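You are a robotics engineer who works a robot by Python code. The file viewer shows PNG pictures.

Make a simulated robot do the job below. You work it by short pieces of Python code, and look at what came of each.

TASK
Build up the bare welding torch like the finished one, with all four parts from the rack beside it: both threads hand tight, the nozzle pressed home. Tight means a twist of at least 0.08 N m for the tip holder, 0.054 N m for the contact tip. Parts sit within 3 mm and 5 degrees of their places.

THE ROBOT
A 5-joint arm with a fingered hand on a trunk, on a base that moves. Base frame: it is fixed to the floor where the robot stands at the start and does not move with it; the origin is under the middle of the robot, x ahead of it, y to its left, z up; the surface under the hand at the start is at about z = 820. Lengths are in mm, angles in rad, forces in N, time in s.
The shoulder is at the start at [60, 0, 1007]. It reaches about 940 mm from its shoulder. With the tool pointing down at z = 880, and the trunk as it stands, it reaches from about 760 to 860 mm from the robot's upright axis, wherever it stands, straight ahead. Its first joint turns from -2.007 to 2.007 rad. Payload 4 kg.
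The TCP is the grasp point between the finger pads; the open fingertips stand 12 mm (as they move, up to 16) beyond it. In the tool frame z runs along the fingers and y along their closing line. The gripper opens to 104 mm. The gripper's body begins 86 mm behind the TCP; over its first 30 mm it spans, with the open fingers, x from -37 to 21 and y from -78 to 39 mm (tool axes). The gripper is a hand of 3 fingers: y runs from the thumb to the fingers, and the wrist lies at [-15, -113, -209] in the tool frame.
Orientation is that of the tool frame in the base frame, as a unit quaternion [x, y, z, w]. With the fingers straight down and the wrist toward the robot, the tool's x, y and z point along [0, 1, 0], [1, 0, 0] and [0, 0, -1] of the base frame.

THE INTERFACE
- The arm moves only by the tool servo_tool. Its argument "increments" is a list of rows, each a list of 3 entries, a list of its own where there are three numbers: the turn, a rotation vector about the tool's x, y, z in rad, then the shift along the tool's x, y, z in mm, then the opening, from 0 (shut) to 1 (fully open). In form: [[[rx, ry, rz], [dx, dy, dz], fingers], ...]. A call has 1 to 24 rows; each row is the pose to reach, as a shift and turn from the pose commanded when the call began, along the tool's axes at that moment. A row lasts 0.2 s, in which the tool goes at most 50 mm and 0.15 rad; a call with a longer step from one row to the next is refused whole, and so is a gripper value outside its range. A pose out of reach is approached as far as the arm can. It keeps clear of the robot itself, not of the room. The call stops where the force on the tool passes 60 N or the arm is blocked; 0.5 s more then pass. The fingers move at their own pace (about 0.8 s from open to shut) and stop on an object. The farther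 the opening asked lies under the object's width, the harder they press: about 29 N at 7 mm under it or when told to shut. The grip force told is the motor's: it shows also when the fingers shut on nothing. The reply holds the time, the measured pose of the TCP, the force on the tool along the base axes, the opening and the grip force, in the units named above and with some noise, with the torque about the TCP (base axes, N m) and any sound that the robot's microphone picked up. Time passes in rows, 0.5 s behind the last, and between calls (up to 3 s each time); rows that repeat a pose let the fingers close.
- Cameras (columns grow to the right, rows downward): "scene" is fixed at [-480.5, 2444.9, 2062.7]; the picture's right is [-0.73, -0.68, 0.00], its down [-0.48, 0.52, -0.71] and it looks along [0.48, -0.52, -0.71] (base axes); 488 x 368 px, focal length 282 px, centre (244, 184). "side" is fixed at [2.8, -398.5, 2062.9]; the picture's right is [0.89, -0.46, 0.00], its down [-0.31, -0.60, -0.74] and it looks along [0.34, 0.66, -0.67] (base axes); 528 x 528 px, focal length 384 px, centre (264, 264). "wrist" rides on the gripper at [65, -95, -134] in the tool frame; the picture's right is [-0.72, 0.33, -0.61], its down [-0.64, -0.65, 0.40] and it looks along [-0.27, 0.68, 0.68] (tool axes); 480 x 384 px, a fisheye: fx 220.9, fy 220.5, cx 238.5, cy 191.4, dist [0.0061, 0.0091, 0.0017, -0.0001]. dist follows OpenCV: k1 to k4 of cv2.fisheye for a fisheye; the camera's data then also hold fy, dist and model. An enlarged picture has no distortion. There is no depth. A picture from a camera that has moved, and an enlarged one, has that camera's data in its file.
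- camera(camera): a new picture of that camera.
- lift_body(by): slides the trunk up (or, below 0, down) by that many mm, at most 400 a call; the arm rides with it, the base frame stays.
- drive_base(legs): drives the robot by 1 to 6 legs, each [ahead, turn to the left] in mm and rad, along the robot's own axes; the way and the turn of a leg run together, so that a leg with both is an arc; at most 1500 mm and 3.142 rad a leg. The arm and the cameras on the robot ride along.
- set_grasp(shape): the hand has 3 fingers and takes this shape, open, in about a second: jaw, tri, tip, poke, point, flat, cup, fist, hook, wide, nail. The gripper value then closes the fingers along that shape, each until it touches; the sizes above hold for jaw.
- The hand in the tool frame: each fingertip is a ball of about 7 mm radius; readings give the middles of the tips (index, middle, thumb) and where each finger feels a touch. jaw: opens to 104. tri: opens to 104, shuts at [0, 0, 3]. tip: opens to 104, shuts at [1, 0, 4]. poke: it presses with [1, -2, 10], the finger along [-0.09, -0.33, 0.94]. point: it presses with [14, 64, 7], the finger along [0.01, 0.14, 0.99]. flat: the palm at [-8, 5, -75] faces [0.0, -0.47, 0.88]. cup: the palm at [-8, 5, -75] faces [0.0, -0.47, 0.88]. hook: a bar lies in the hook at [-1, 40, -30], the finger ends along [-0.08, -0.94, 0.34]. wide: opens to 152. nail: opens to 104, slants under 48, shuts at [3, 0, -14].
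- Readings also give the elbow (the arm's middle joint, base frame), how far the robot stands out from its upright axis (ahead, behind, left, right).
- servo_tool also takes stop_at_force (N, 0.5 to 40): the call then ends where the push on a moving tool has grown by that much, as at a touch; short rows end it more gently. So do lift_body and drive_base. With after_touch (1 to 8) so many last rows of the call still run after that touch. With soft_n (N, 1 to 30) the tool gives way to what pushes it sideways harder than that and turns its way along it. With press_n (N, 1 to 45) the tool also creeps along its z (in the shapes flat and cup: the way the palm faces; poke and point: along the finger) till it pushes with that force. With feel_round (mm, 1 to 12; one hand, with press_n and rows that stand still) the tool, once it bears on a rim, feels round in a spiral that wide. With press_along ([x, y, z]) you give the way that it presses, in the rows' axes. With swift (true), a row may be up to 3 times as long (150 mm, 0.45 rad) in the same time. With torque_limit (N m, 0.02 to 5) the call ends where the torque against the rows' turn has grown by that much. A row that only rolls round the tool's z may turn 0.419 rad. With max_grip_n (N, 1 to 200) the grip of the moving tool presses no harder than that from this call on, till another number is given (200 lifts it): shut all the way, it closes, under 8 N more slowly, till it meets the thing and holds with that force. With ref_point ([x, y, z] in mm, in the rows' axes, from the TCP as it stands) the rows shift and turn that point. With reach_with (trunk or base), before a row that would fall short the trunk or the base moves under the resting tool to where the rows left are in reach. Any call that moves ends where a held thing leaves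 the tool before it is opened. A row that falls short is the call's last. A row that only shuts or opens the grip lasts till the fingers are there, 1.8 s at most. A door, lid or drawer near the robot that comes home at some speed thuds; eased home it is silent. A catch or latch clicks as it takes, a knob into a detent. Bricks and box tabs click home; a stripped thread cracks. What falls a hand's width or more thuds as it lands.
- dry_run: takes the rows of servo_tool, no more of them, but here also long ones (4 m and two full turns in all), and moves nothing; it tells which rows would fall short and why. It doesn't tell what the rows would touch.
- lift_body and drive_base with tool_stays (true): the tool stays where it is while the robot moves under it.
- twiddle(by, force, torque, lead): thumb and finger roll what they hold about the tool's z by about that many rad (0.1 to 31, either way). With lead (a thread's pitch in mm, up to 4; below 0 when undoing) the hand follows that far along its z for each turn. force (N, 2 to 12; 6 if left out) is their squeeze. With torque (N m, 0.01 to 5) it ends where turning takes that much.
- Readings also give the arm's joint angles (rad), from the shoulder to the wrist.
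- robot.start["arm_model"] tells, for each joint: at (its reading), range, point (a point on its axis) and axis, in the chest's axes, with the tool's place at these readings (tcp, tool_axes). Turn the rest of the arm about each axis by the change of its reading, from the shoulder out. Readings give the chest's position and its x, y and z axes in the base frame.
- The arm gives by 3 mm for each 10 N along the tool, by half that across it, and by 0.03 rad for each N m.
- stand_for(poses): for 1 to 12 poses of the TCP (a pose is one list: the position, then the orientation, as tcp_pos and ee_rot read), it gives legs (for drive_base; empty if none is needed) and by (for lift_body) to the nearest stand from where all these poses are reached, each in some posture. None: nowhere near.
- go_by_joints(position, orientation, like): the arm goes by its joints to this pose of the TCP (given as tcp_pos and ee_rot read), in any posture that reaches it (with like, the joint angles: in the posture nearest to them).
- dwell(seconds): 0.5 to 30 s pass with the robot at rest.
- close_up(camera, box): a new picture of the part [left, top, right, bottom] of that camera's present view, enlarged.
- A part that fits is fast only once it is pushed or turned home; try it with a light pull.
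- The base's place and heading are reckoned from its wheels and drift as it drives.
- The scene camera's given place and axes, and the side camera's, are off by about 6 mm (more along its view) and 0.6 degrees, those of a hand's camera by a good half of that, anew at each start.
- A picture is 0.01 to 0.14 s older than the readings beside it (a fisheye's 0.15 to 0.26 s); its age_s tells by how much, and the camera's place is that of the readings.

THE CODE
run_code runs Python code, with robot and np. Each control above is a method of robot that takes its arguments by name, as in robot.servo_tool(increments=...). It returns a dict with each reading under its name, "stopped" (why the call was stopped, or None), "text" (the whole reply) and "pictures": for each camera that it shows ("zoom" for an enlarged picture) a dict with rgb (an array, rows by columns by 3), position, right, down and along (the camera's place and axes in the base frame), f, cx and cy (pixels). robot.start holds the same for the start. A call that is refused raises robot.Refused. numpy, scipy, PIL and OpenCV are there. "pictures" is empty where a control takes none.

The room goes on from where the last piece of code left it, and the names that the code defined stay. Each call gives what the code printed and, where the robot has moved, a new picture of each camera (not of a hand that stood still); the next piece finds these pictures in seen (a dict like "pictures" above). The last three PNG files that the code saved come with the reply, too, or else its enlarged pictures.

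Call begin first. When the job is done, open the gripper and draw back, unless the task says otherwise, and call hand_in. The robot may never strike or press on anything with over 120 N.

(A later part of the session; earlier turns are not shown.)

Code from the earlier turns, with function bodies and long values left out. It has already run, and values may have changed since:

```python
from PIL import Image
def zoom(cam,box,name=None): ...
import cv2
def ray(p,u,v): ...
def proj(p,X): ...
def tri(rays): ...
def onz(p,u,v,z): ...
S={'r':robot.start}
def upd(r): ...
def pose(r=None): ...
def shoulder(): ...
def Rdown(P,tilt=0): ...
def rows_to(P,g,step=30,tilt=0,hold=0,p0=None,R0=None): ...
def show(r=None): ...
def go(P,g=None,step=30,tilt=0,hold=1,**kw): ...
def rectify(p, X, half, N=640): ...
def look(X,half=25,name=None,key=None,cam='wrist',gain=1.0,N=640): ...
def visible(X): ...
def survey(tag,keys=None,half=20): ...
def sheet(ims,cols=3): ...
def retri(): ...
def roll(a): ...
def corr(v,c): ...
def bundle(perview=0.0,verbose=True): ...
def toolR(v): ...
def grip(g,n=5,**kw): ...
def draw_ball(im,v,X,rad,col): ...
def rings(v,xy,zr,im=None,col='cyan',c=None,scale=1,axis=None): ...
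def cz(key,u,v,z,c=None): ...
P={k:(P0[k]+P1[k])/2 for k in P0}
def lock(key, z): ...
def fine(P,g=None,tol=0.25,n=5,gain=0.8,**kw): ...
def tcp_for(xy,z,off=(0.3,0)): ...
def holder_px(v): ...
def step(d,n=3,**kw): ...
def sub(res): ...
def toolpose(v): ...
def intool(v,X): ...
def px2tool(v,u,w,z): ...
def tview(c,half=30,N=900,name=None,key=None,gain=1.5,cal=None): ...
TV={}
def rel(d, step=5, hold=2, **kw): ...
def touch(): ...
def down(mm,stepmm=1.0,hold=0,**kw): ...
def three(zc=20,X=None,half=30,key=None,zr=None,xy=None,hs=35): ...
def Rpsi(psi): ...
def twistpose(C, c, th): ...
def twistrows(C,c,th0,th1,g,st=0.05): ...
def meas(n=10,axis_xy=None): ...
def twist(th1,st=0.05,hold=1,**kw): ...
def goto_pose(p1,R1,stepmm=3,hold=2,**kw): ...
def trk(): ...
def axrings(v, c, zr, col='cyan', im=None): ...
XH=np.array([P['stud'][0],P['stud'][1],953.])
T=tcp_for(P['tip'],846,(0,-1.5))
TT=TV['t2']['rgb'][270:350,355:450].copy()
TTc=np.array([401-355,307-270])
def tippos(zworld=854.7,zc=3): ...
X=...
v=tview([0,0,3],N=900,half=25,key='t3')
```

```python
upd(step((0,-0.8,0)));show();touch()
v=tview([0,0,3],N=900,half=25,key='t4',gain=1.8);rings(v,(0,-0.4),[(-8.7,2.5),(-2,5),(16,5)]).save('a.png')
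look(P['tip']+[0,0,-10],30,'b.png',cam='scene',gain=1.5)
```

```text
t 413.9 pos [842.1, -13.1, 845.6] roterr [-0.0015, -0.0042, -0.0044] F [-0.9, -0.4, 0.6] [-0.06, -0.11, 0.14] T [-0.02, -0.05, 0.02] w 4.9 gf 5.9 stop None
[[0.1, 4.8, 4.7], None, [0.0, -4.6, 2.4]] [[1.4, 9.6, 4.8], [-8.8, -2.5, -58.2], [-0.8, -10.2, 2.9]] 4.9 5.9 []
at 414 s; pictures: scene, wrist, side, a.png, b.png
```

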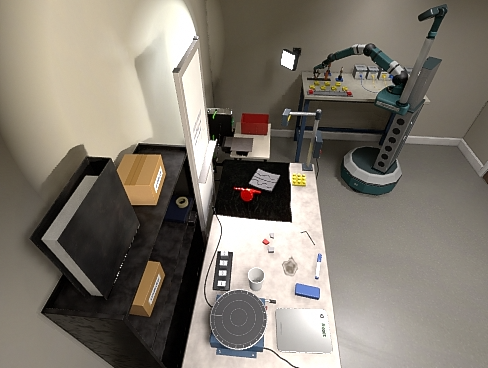

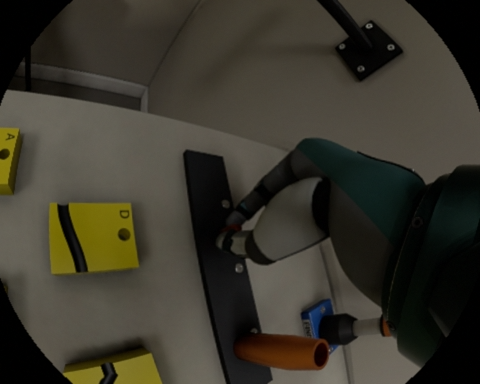

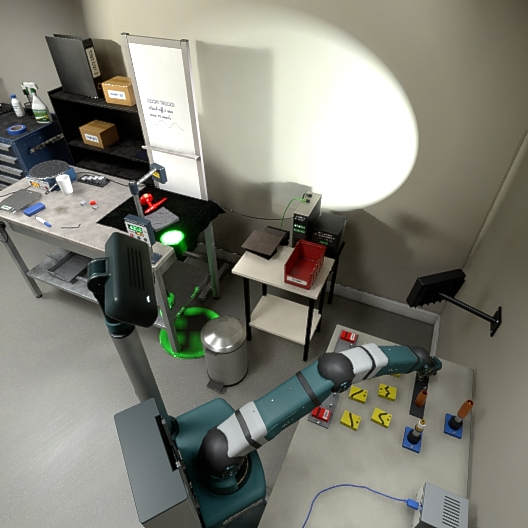

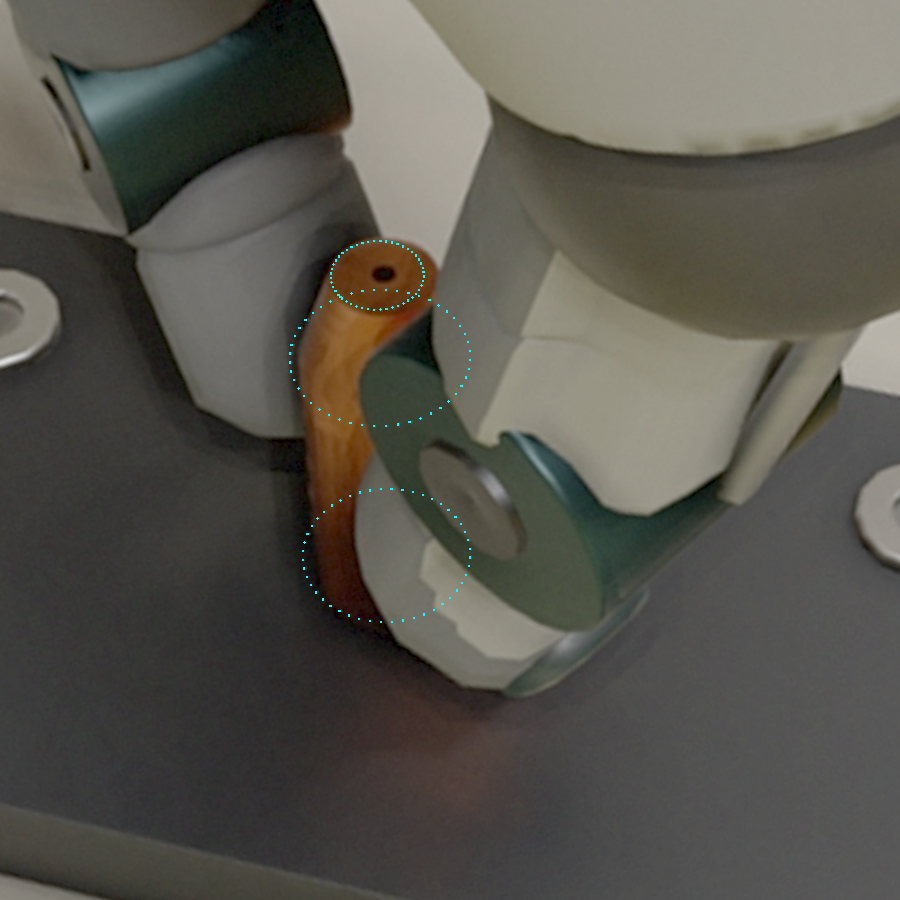

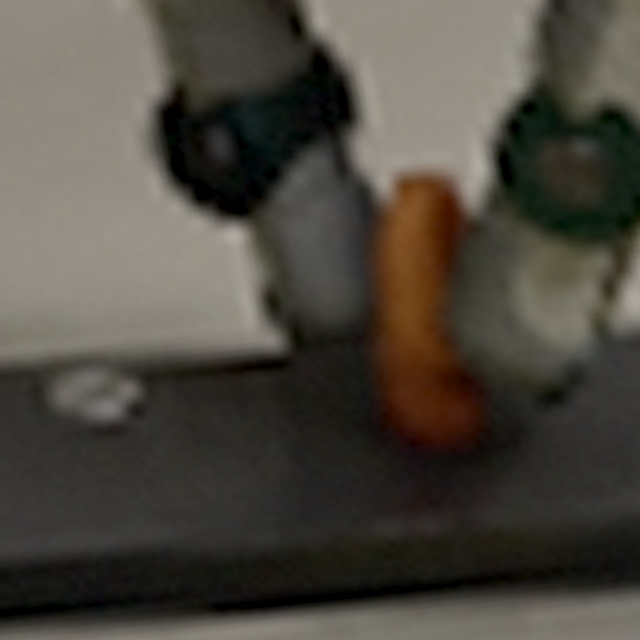

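```python
down(-12,1,stop_at_force=4);down(-18,3,hold=2)
v=tview([0,0,6],N=900,half=25,key='t5',gain=1.8);rings(v,(0,-0.4),[(-8.7,2.5),(-2,5),(16,5),(22,3)]).save('a.png')
p,R=pose()
a=look(p+[0,0,-5],30,cam='scene',gain=1.5);b=look(p+[0,0,-5],30,cam='side',gain=1.5)
sheet([Image.fromarray(a['rgb']),Image.fromarray(b['rgb'])]).save('b.png')
```

```text
t 416.7 pos [842.1, -14.0, 857.4] roterr [-0.0014, -0.0014, -0.0056] F [-0.1, 0.1, 0.8] None T [-0.01, 0.05, -0.02] w 5.2 gf 6.2 stop None
[[-0.9, 4.5, 4.4], None, [-0.4, -4.8, 3.1]] [[1.4, 9.6, 4.8], [-8.8, -2.5, -58.2], [-0.8, -10.2, 2.9]] 5.2 6.2 []
t 418.4 pos [841.9, -12.8, 876.9] roterr [-0.0015, -0.0042, -0.004] F [-0.6, 0.2, -1.0] [0.01, -0.47, 0.07] T [-0.01, 0.01, 0.03] w 5.2 gf 6.6 stop None
[[-0.6, 5.8, 3.5], None, [1.0, -5.4, 3.3]] [[1.4, 9.6, 4.8], [-8.8, -2.5, -58.2], [-0.8, -10.2, 2.9]] 5.2 6.6 []
at 418 s; pictures: scene, wrist, side, a.png, b.png
```

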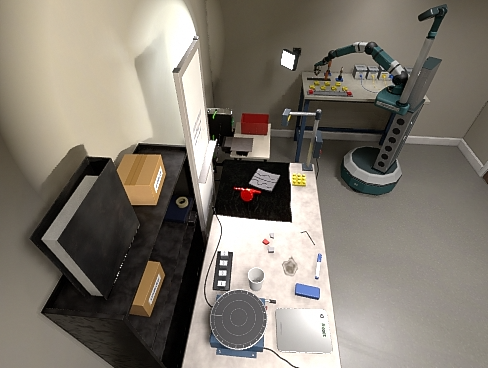

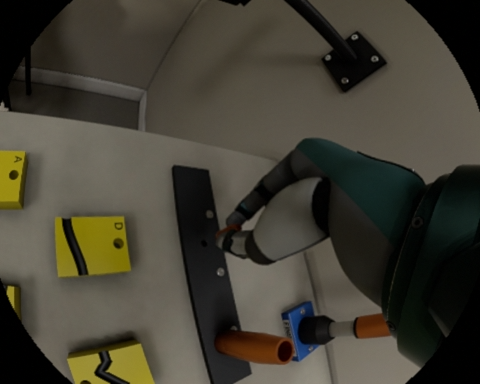

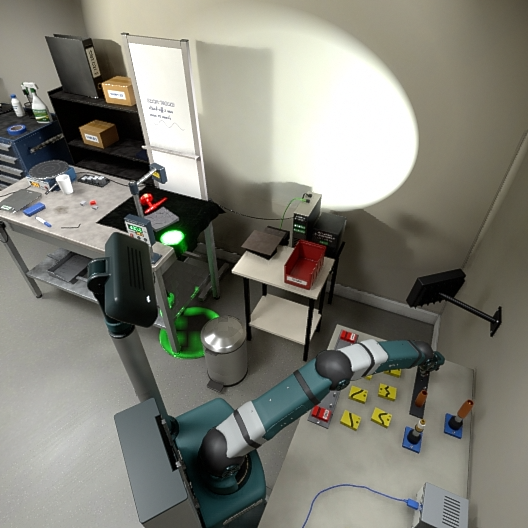

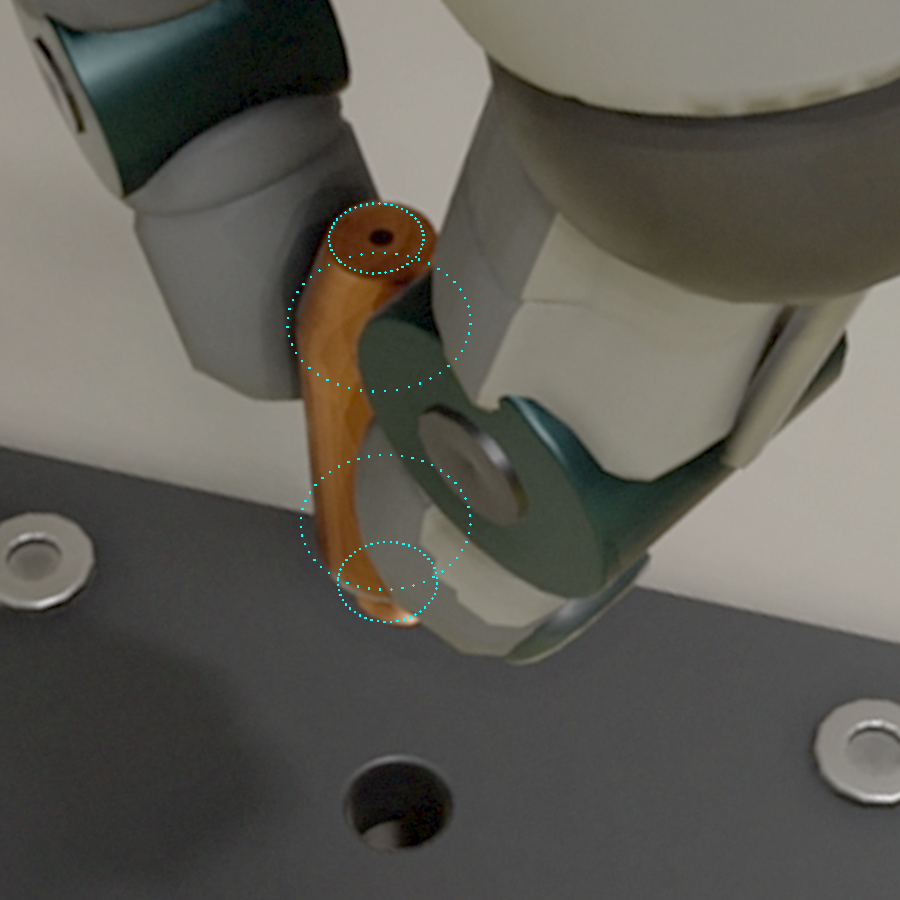

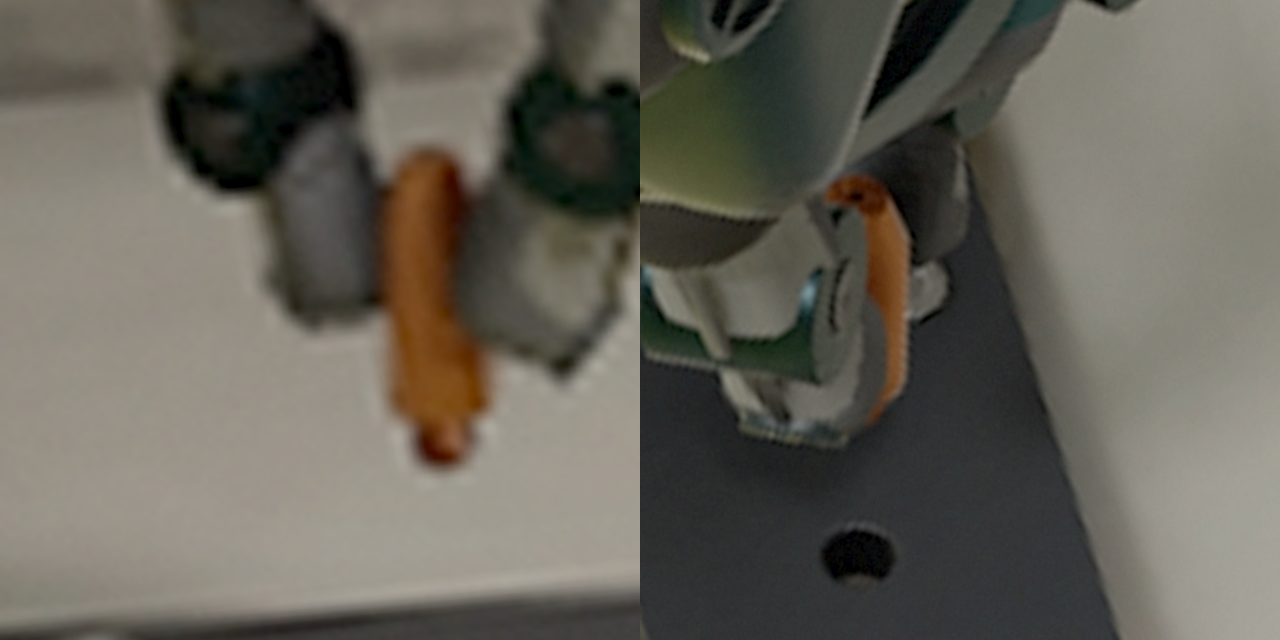

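```python
go((838,-15,945),step=20);go((760,-55,1010),step=20)
def tcp_pt(Xw,c,tilt):
    R=Rdown(Xw,tilt);p=np.array(Xw)-R.apply(c);R=Rdown(p,tilt);return np.array(Xw)-R.apply(c)
tb=np.array([0,-2.0,21.7]);TL=-0.045
go(tcp_pt(XH+[0,0,35],tb,TL),step=20,tilt=TL)
go(tcp_pt(XH+[0,0,6],tb,TL),step=6,tilt=TL,hold=3);touch()
three(key='t6',zc=15,X=XH+[0,0,5],half=28,hs=28)
```

```text
t 419.6 pos [837.9, -14.7, 942.8] roterr [0.0043, 0.0042, 0.0032] F [-0.2, -0.2, -0.7] None T [0.0, -0.03, 0.01] w 5.2 gf 6.8 stop None
t 421.2 pos [759.3, -55.3, 1010.8] roterr [-0.0073, -0.0039, -0.0059] F [-0.3, 0.1, -0.1] None T [-0.01, -0.03, -0.01] w 5.2 gf 5.4 stop None
t 423.4 pos [661.0, -155.7, 1008.1] roterr [-0.0372, -0.0002, -0.0008] F [0.0, -0.5, -0.1] None T [0.0, -0.04, 0.02] w 5.2 gf 6.1 stop None
t 425.0 pos [663.9, -155.5, 983.3] roterr [-0.0472, -0.0002, 0.0007] F [-0.4, -0.5, -0.5] [0.27, -0.08, -0.06] T [0.0, 0.02, -0.02] w 5.2 gf 6.3 stop None
[[0.3, 5.7, 3.8], None, [-0.3, -5.4, 3.2]] [[1.4, 9.6, 4.8], [-9.3, -3.1, -58.7], [-0.8, -10.2, 2.9]] 5.2 6.3 []
at 425 s; pictures: scene, wrist, side, a.png, b.png
```

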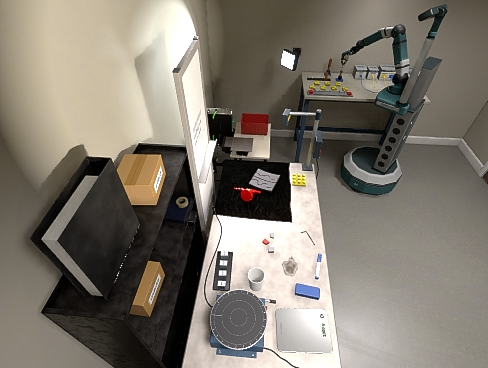

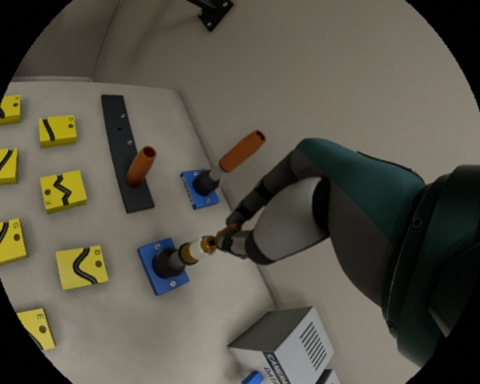

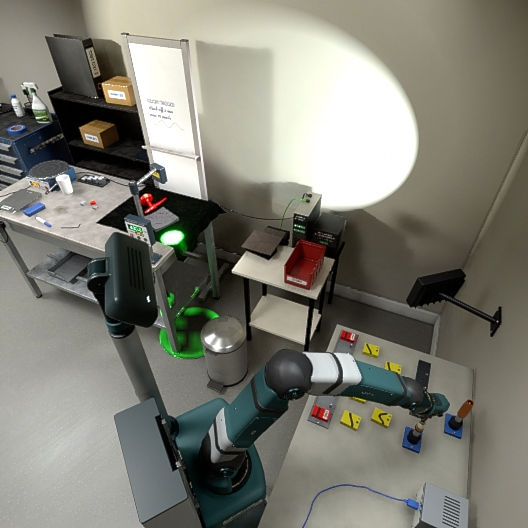

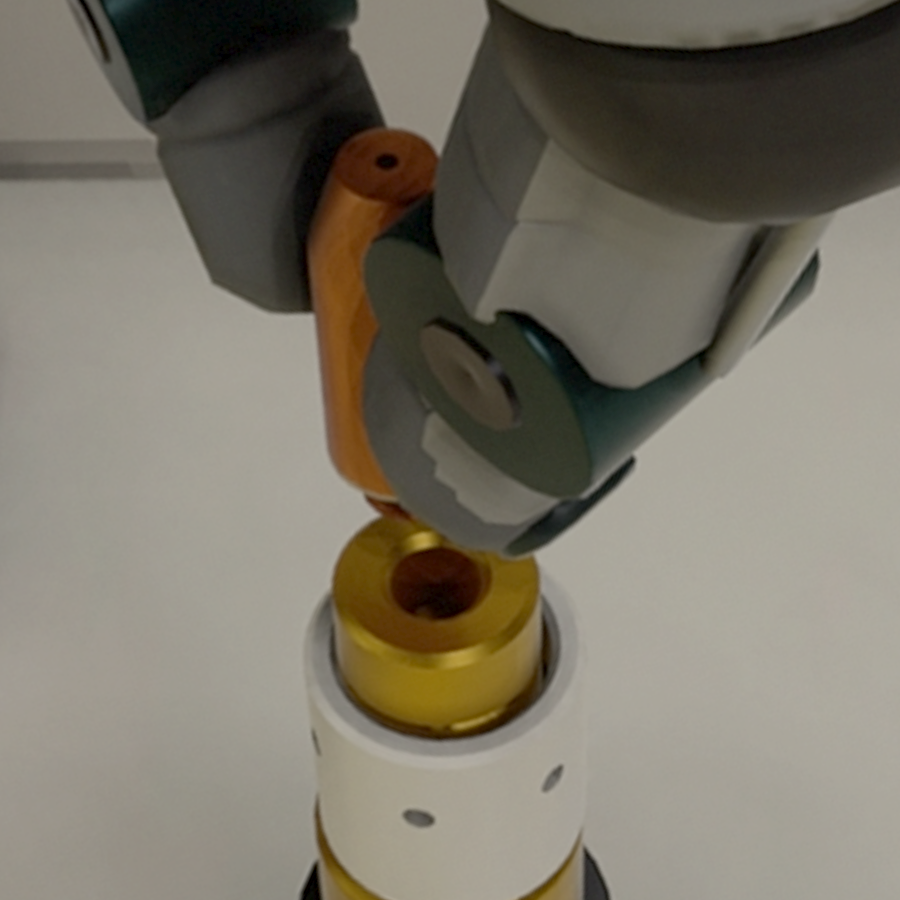

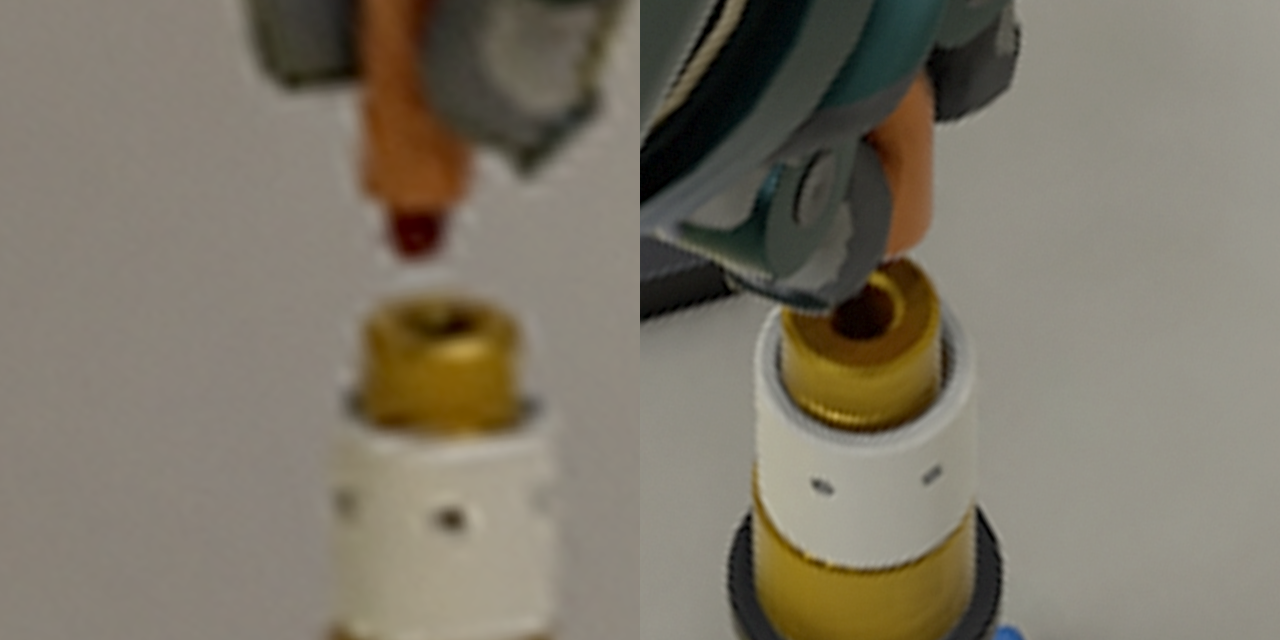

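```python
def wstep(d,n=3,**kw):
    p,R=pose();r=upd(step(R.inv().apply(d),n=n,**kw));show();return r
def solve_off(sc,sd):
    # offsets in mm to the right in the scene / side pictures -> world xy offset
    return np.linalg.solve([[-0.916,-0.40],[0.346,-0.938]],[sc,sd])
wstep((-2.64,0.41,0));wstep((0,0,-5.5));touch()
three(key='t7',zc=15,X=XH+[-3,-3,3],half=24,hs=22)
```

```text
t 425.7 pos [660.5, -156.0, 982.3] roterr [-0.0528, 0.0007, -0.0016] F [0.4, 0.1, 0.0] [0.23, 0.24, 0.17] T [0.02, 0.04, 0.01] w 5.2 gf 6.0 stop None
t 426.4 pos [660.6, -155.2, 977.4] roterr [-0.0528, 0.0007, -0.0003] F [0.3, 0.8, -0.2] [-0.35, -0.14, -0.03] T [-0.01, 0.02, 0.01] w 5.2 gf 6.0 stop None
[[-0.3, 5.0, 4.4], None, [-0.1, -5.2, 2.8]] [[1.4, 9.6, 4.8], [-9.3, -3.1, -58.7], [-0.8, -10.2, 2.9]] 5.2 6.0 []
at 426 s; pictures: scene, wrist, side, a.png, b.png
```

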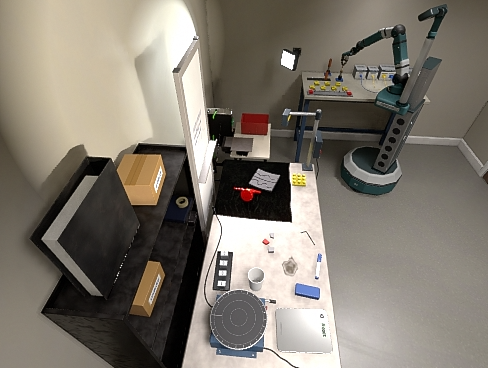

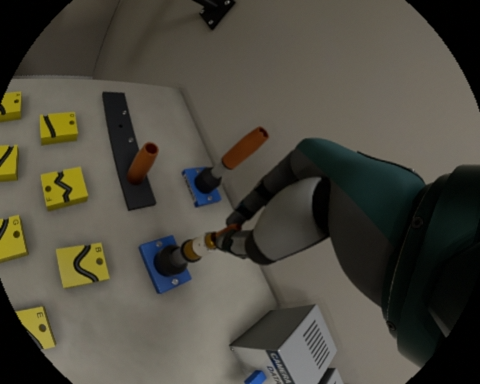

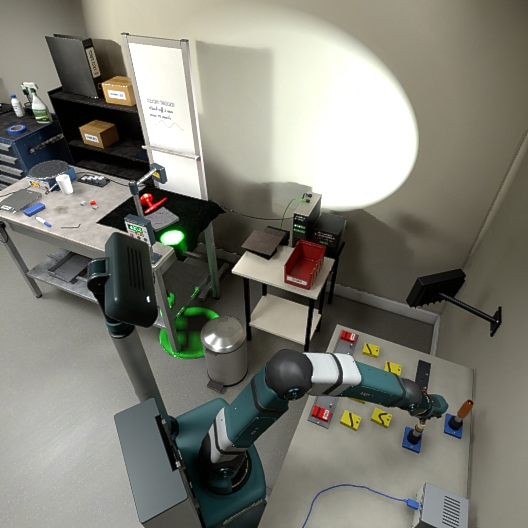

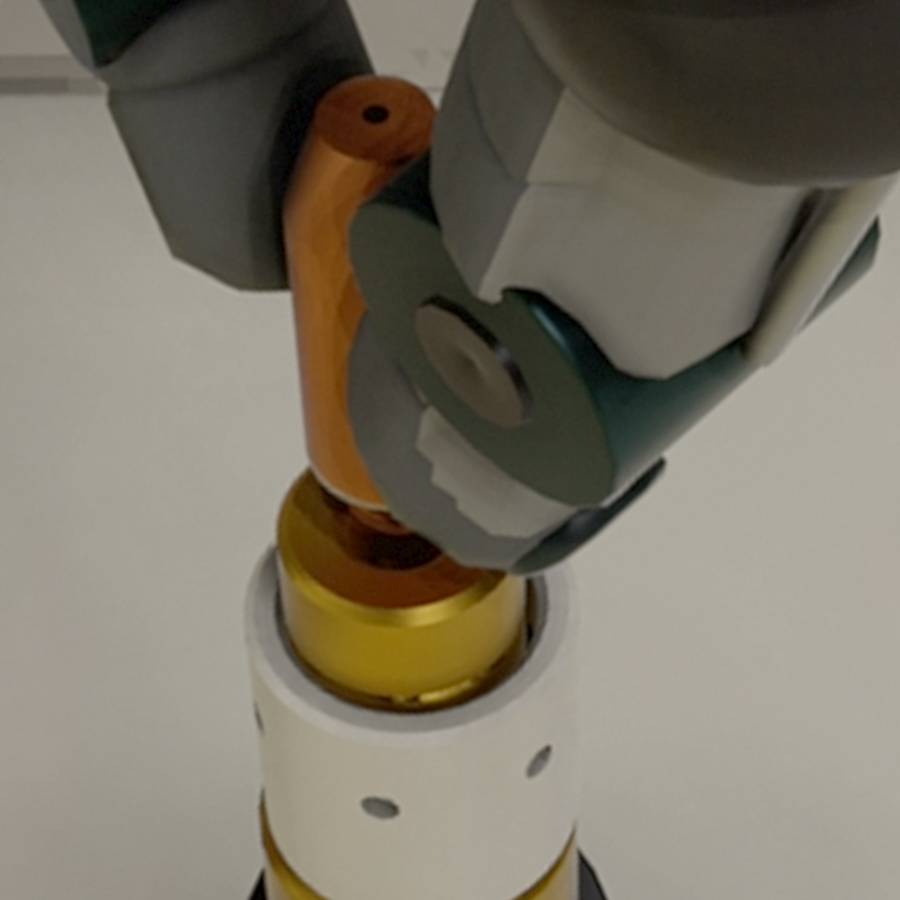

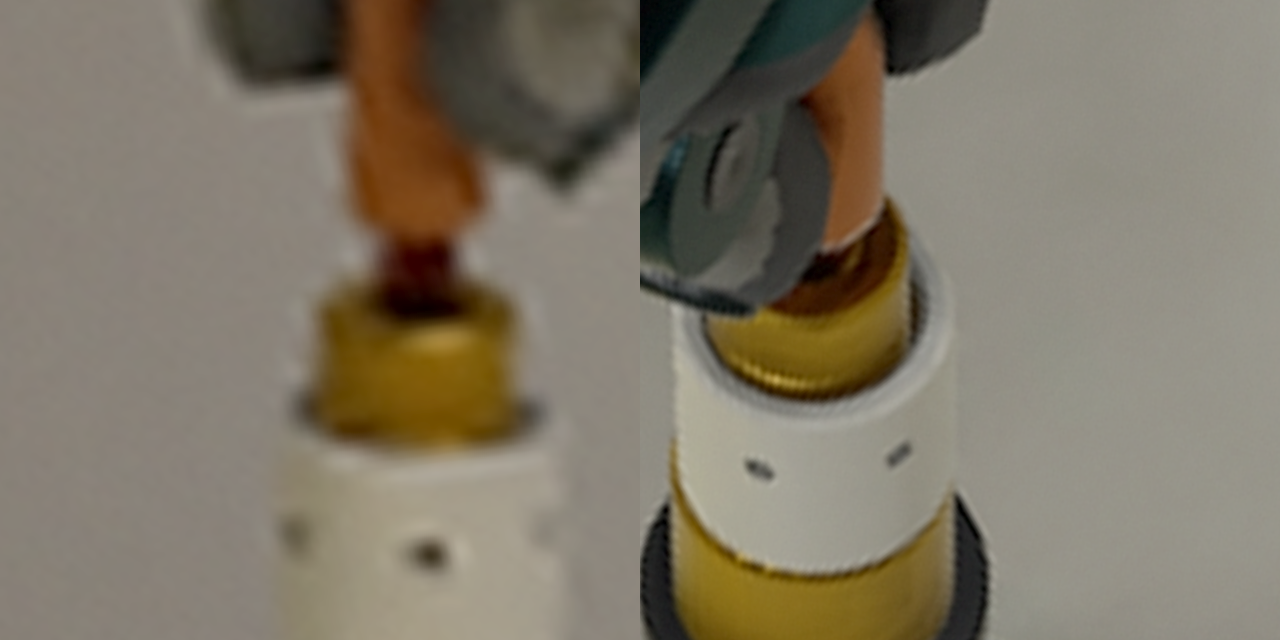

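```python
def wdown(mm,stepmm=0.6,lat=(0,0),**kw):
    p,R=pose();n=int(np.ceil(abs(mm)/stepmm));d=R.inv().apply([0,0,-mm]);l=R.inv().apply([lat[0],lat[1],0])
    rows=[[[0,0,0],list(d*i/n+l),S['g']] for i in range(1,n+1)]
    r=upd(robot.servo_tool(increments=rows,**kw));show();touch();return r
wdown(6.5,0.5,lat=(0,0.3),stop_at_force=2)
meas(2)
three(key='t8',zc=15,X=XH+[-3,-3,3],half=24,hs=22)
```

```text
t 428.7 pos [661.1, -154.8, 974.9] roterr [-0.0528, 0.0006, -0.0005] F [0.2, -0.5, -0.1] None T [-0.02, 0.04, -0.01] w 5.1 gf 5.8 stop stopped in row 9: the force on the tool changed by as much as was asked; the commanded pose now lies on the row's line, as far along as the tool got
[[-0.1, 5.2, 3.4], None, [0.3, -4.3, 3.2]] [[1.4, 9.6, 4.8], [-9.3, -3.1, -58.7], [-0.8, -10.9, 2.7]] 5.1 5.8 []
T axis -0.015 (sd 0.011) Txy [0.006, -0.009] F [ 0.06 -0.29  0.82] roll 0.002 gf 5.8 tips [1.4, 9.6, 4.8] [-0.8, -10.9, 2.7] touch [[-0.6, 4.6, 5.0], None, [-0.6, -4.6, 3.3]]
at 430 s; pictures: scene, wrist, side, a.png, b.png
```

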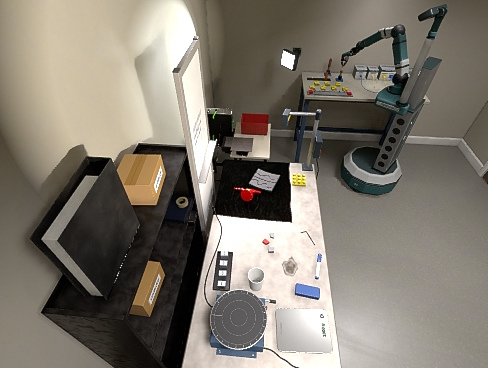

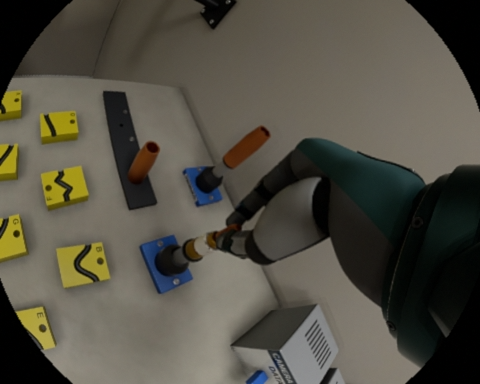

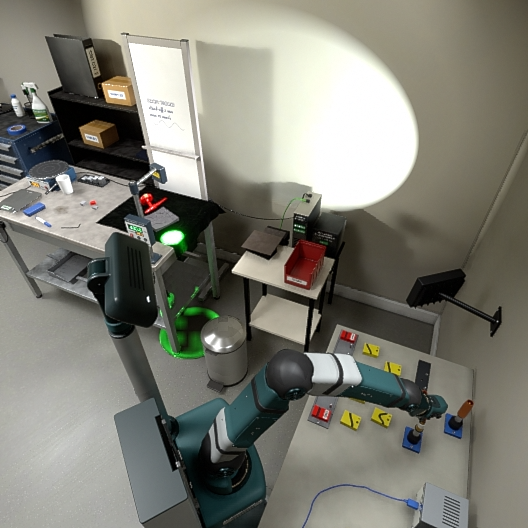

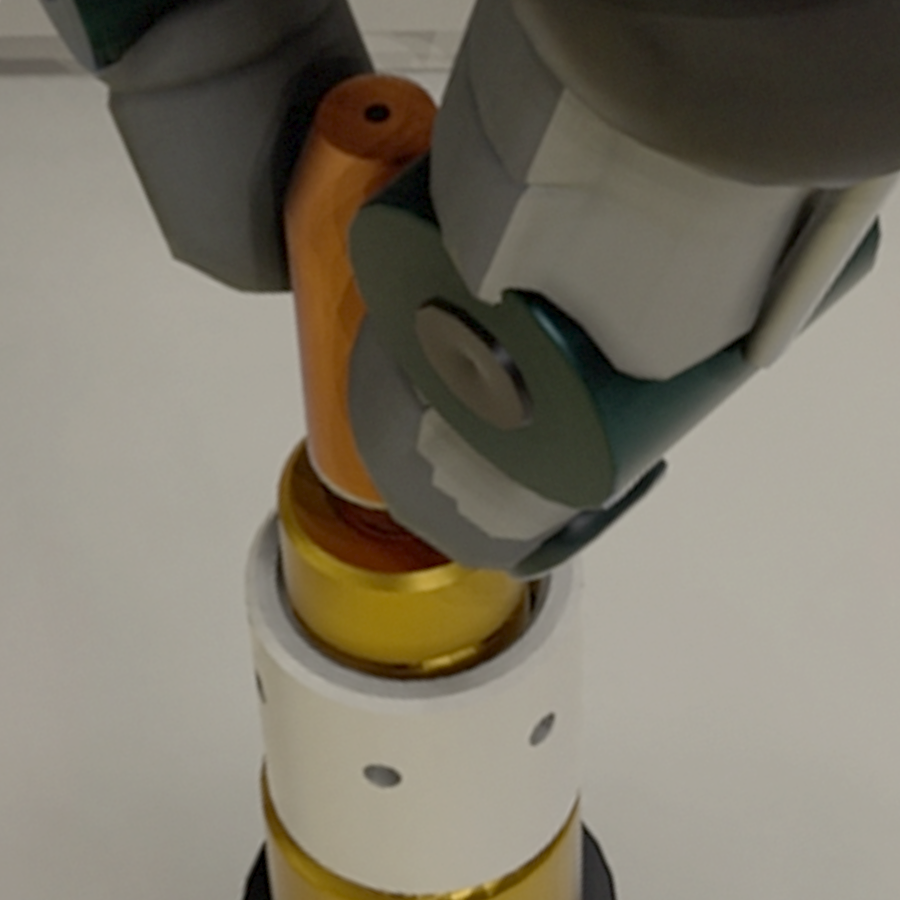

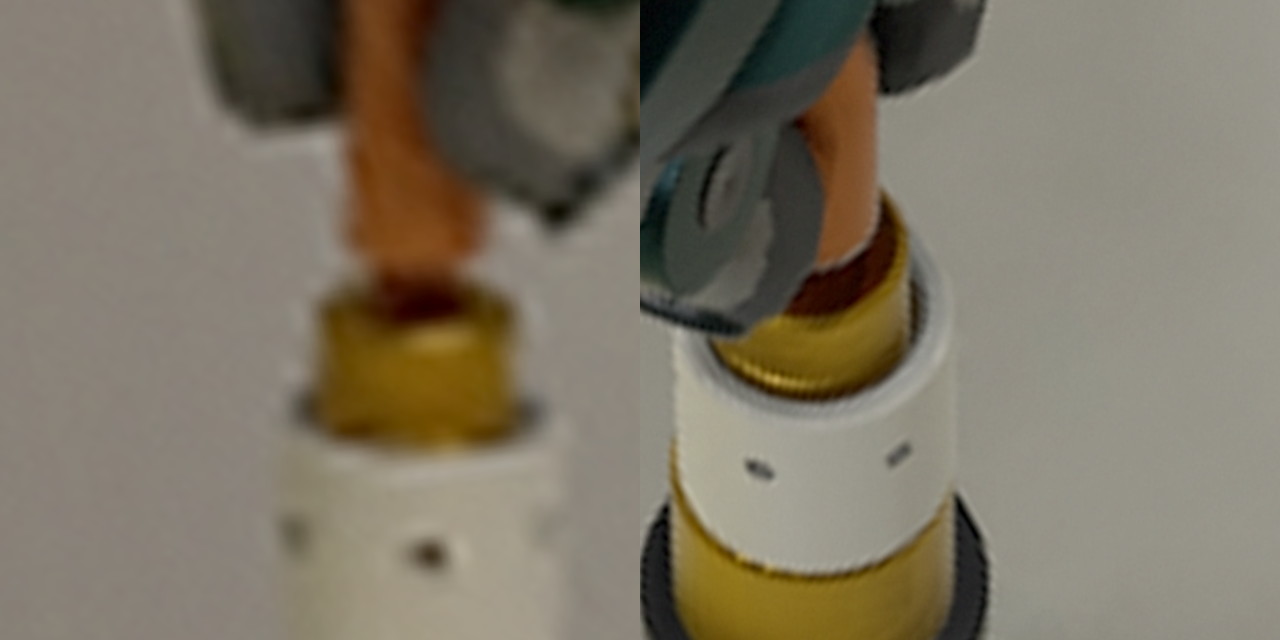

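```python
r=upd(robot.servo_tool(increments=[[[0,0,0],[0,0,0],0]]*4,press_n=2));show();touch()
r=upd(robot.twiddle(by=3,force=5,torque=0.045,lead=1.0));print(r['text'])
three(key='t9',zc=15,X=XH+[-3,-3,8],half=24,hs=26)
```

```text
t 430.7 pos [660.8, -155.1, 974.6] roterr [-0.0528, 0.0007, -0.0003] F [1.1, 2.2, 2.5] [0.9, 0.26, 1.66] T [0.0, -0.03, -0.03] w 5.1 gf 6.0 stop None
[[0.4, 4.3, 3.8], None, [1.5, -4.8, 2.9]] [[1.4, 9.6, 4.8], [-9.3, -3.1, -58.7], [-1.1, -9.3, 3.4]] 5.1 6.0 []
clock: 439.6
tcp_pos: [660.2, -154.6, 974.4]
ee_rot: [0.803, 0.596, 0.016, 0.021]
contact_force: [0.2, 0.1, 0.6]
wrist_torque: [-0.01, 0.01, 0.01]
width: 13.0
gripper_force: 0.0
shape: tip
fingertips: [[3.8, 14.5, 4.7], [-9.4, -2.1, -52.2], [-3.3, -14.9, 3.3]]
joint angles: [0.295, 0.38, 0.0, 1.859, 0.0, 0.206, 0.0]
elbow: [251.3, -45.9, 1367.9]
trunk travel left (down, up): [-580.0, 410.0]
robot x, y, heading: [32.8, 4.0, -0.006]
stands out: [666.0, 286.0, 326.0, 326.0]
chest position: [34.7, 0.3, 1066.4]
chest axes: [[1.0, 0.0008, 0.0], [-0.0008, 1.0, 0.0], [0.0, 0.0, 1.0]]
fingers rolled: 2.967
strokes: 4
at 440 s; pictures: scene, wrist, side, a.png, b.png
```

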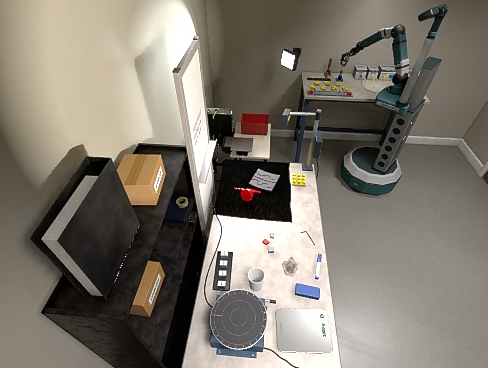

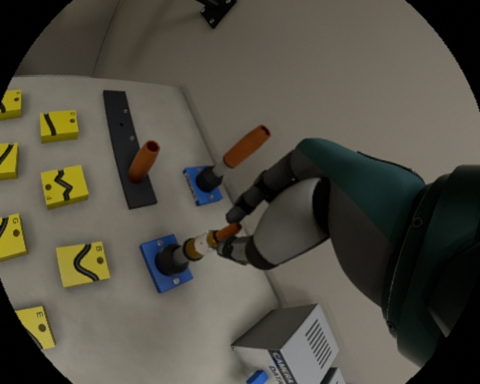

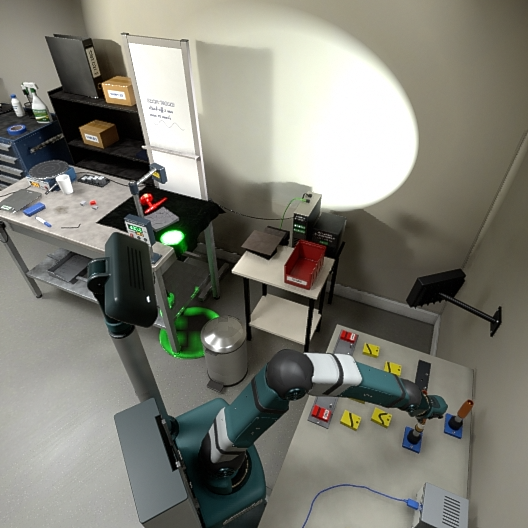

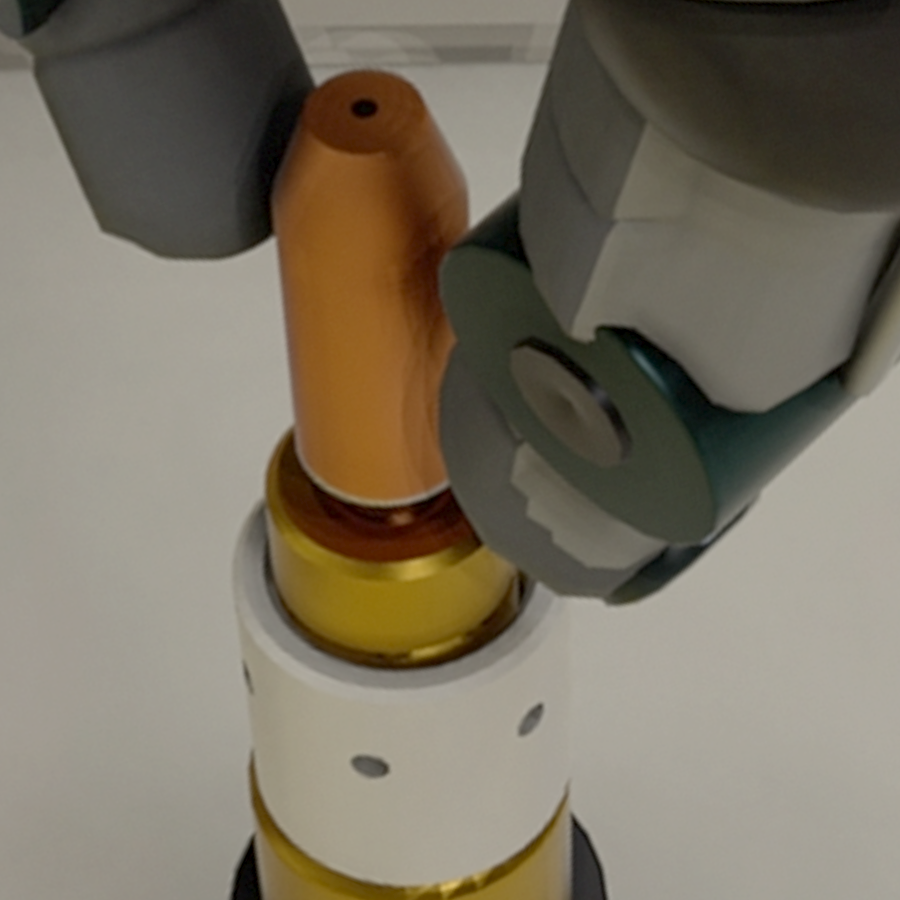

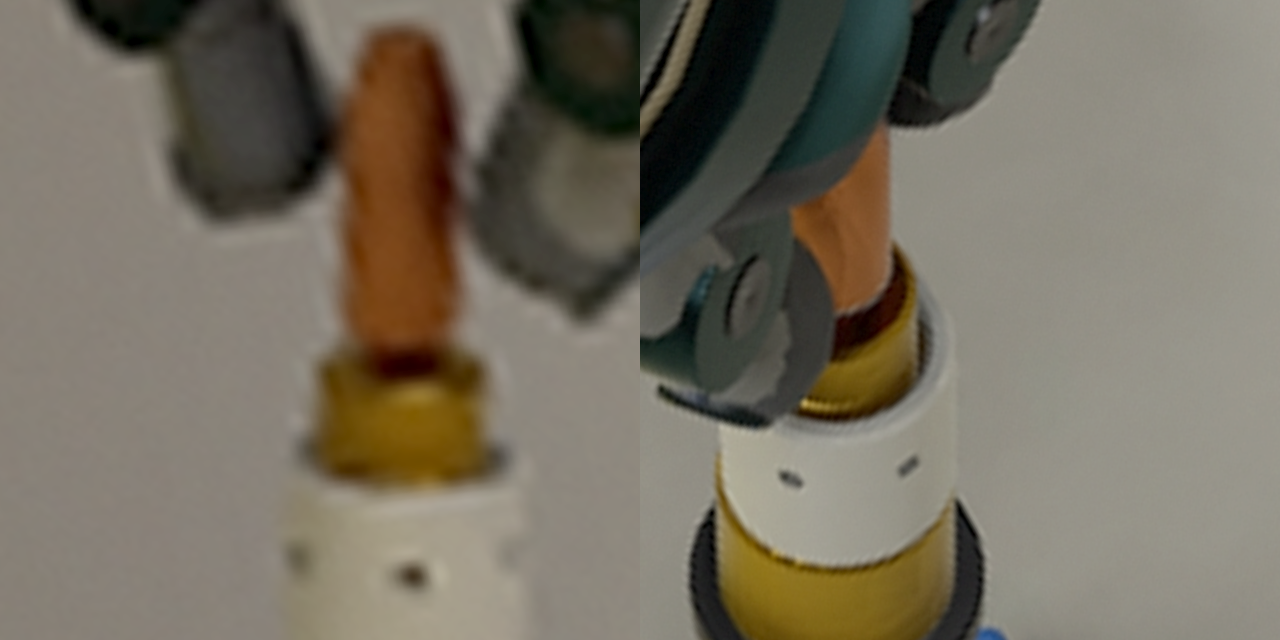

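```python
S['g']=0.2
grip(0.2,n=4,max_grip_n=200)
r=upd(robot.servo_tool(increments=[[[0.025,0,0],[0,0,0],0.2]]+[[[0.05,0,0],[0,0,0],0.2]]*3,ref_point=[0,0,3.5]));show()
X,v=tippos(zworld=981.5);rings(v,(0.3,-0.7),[(X[2],2.5),(X[2]+6.7,5),(X[2]+25,5)]).save('c.png')
r=upd(robot.twiddle(by=22,force=6,torque=0.045,lead=1.0));print(r['text'])
three(key='t10',zc=15,X=XH+[-3,-3,8],half=24,hs=26)
```

```text
t 440.7 pos [660.3, -154.6, 974.4] roterr [-0.0528, 0.0007, 0.0005] F [0.1, 0.2, 0.3] [0.12, -0.16, -0.07] T [0.01, 0.02, 0.01] w 19.8 gf 0.1 stop None
[[0.6, 16.8, 5.0], [-8.7, -3.8, -46.9], [0.2, -18.9, 3.5]] []
t 441.7 pos [660.1, -154.9, 973.9] roterr [0.0064, 0.0048, 0.0043] F [-0.1, 0.0, -0.4] [-0.17, 0.52, -0.27] T [-0.01, -0.02, 0.0] w 19.8 gf 0.0 stop None
uv [376.93 276.51] tool [-0.46  0.37 -7.6 ]
clock: 484.1
tcp_pos: [659.7, -155.4, 969.9]
ee_rot: [0.804, 0.594, 0.0, -0.003]
contact_force: [-1.5, 0.3, -0.2]
mean force: [-1.37, -0.02, 0.07]
wrist_torque: [0.0, -0.02, -0.05]
width: 7.8
gripper_force: 8.8
shape: tip
fingertips: [[0.2, 10.1, 3.8], [-8.0, -2.7, -58.1], [-0.6, -9.3, 3.4]]
touch: [[1.5, 6.2, 4.2], -, [-0.3, -3.9, 2.9]]
joint angles: [0.295, 0.403, 0.0, 1.813, 0.0, 0.283, 0.005]
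elbow: [254.9, -47.7, 1361.8]
trunk travel left (down, up): [-580.0, 410.0]
robot x, y, heading: [32.8, 4.0, -0.005]
stands out: [668.0, 286.0, 326.0, 326.0]
chest position: [34.6, 0.3, 1066.4]
chest axes: [[1.0, 0.0009, 0.0001], [-0.0009, 1.0, 0.0], [-0.0001, 0.0, 1.0]]
fingers rolled: 14.94
strokes: 17
stopped: the wrist has no room to roll
at 484 s; pictures: scene, wrist, side, c.png, a.png, b.png
```

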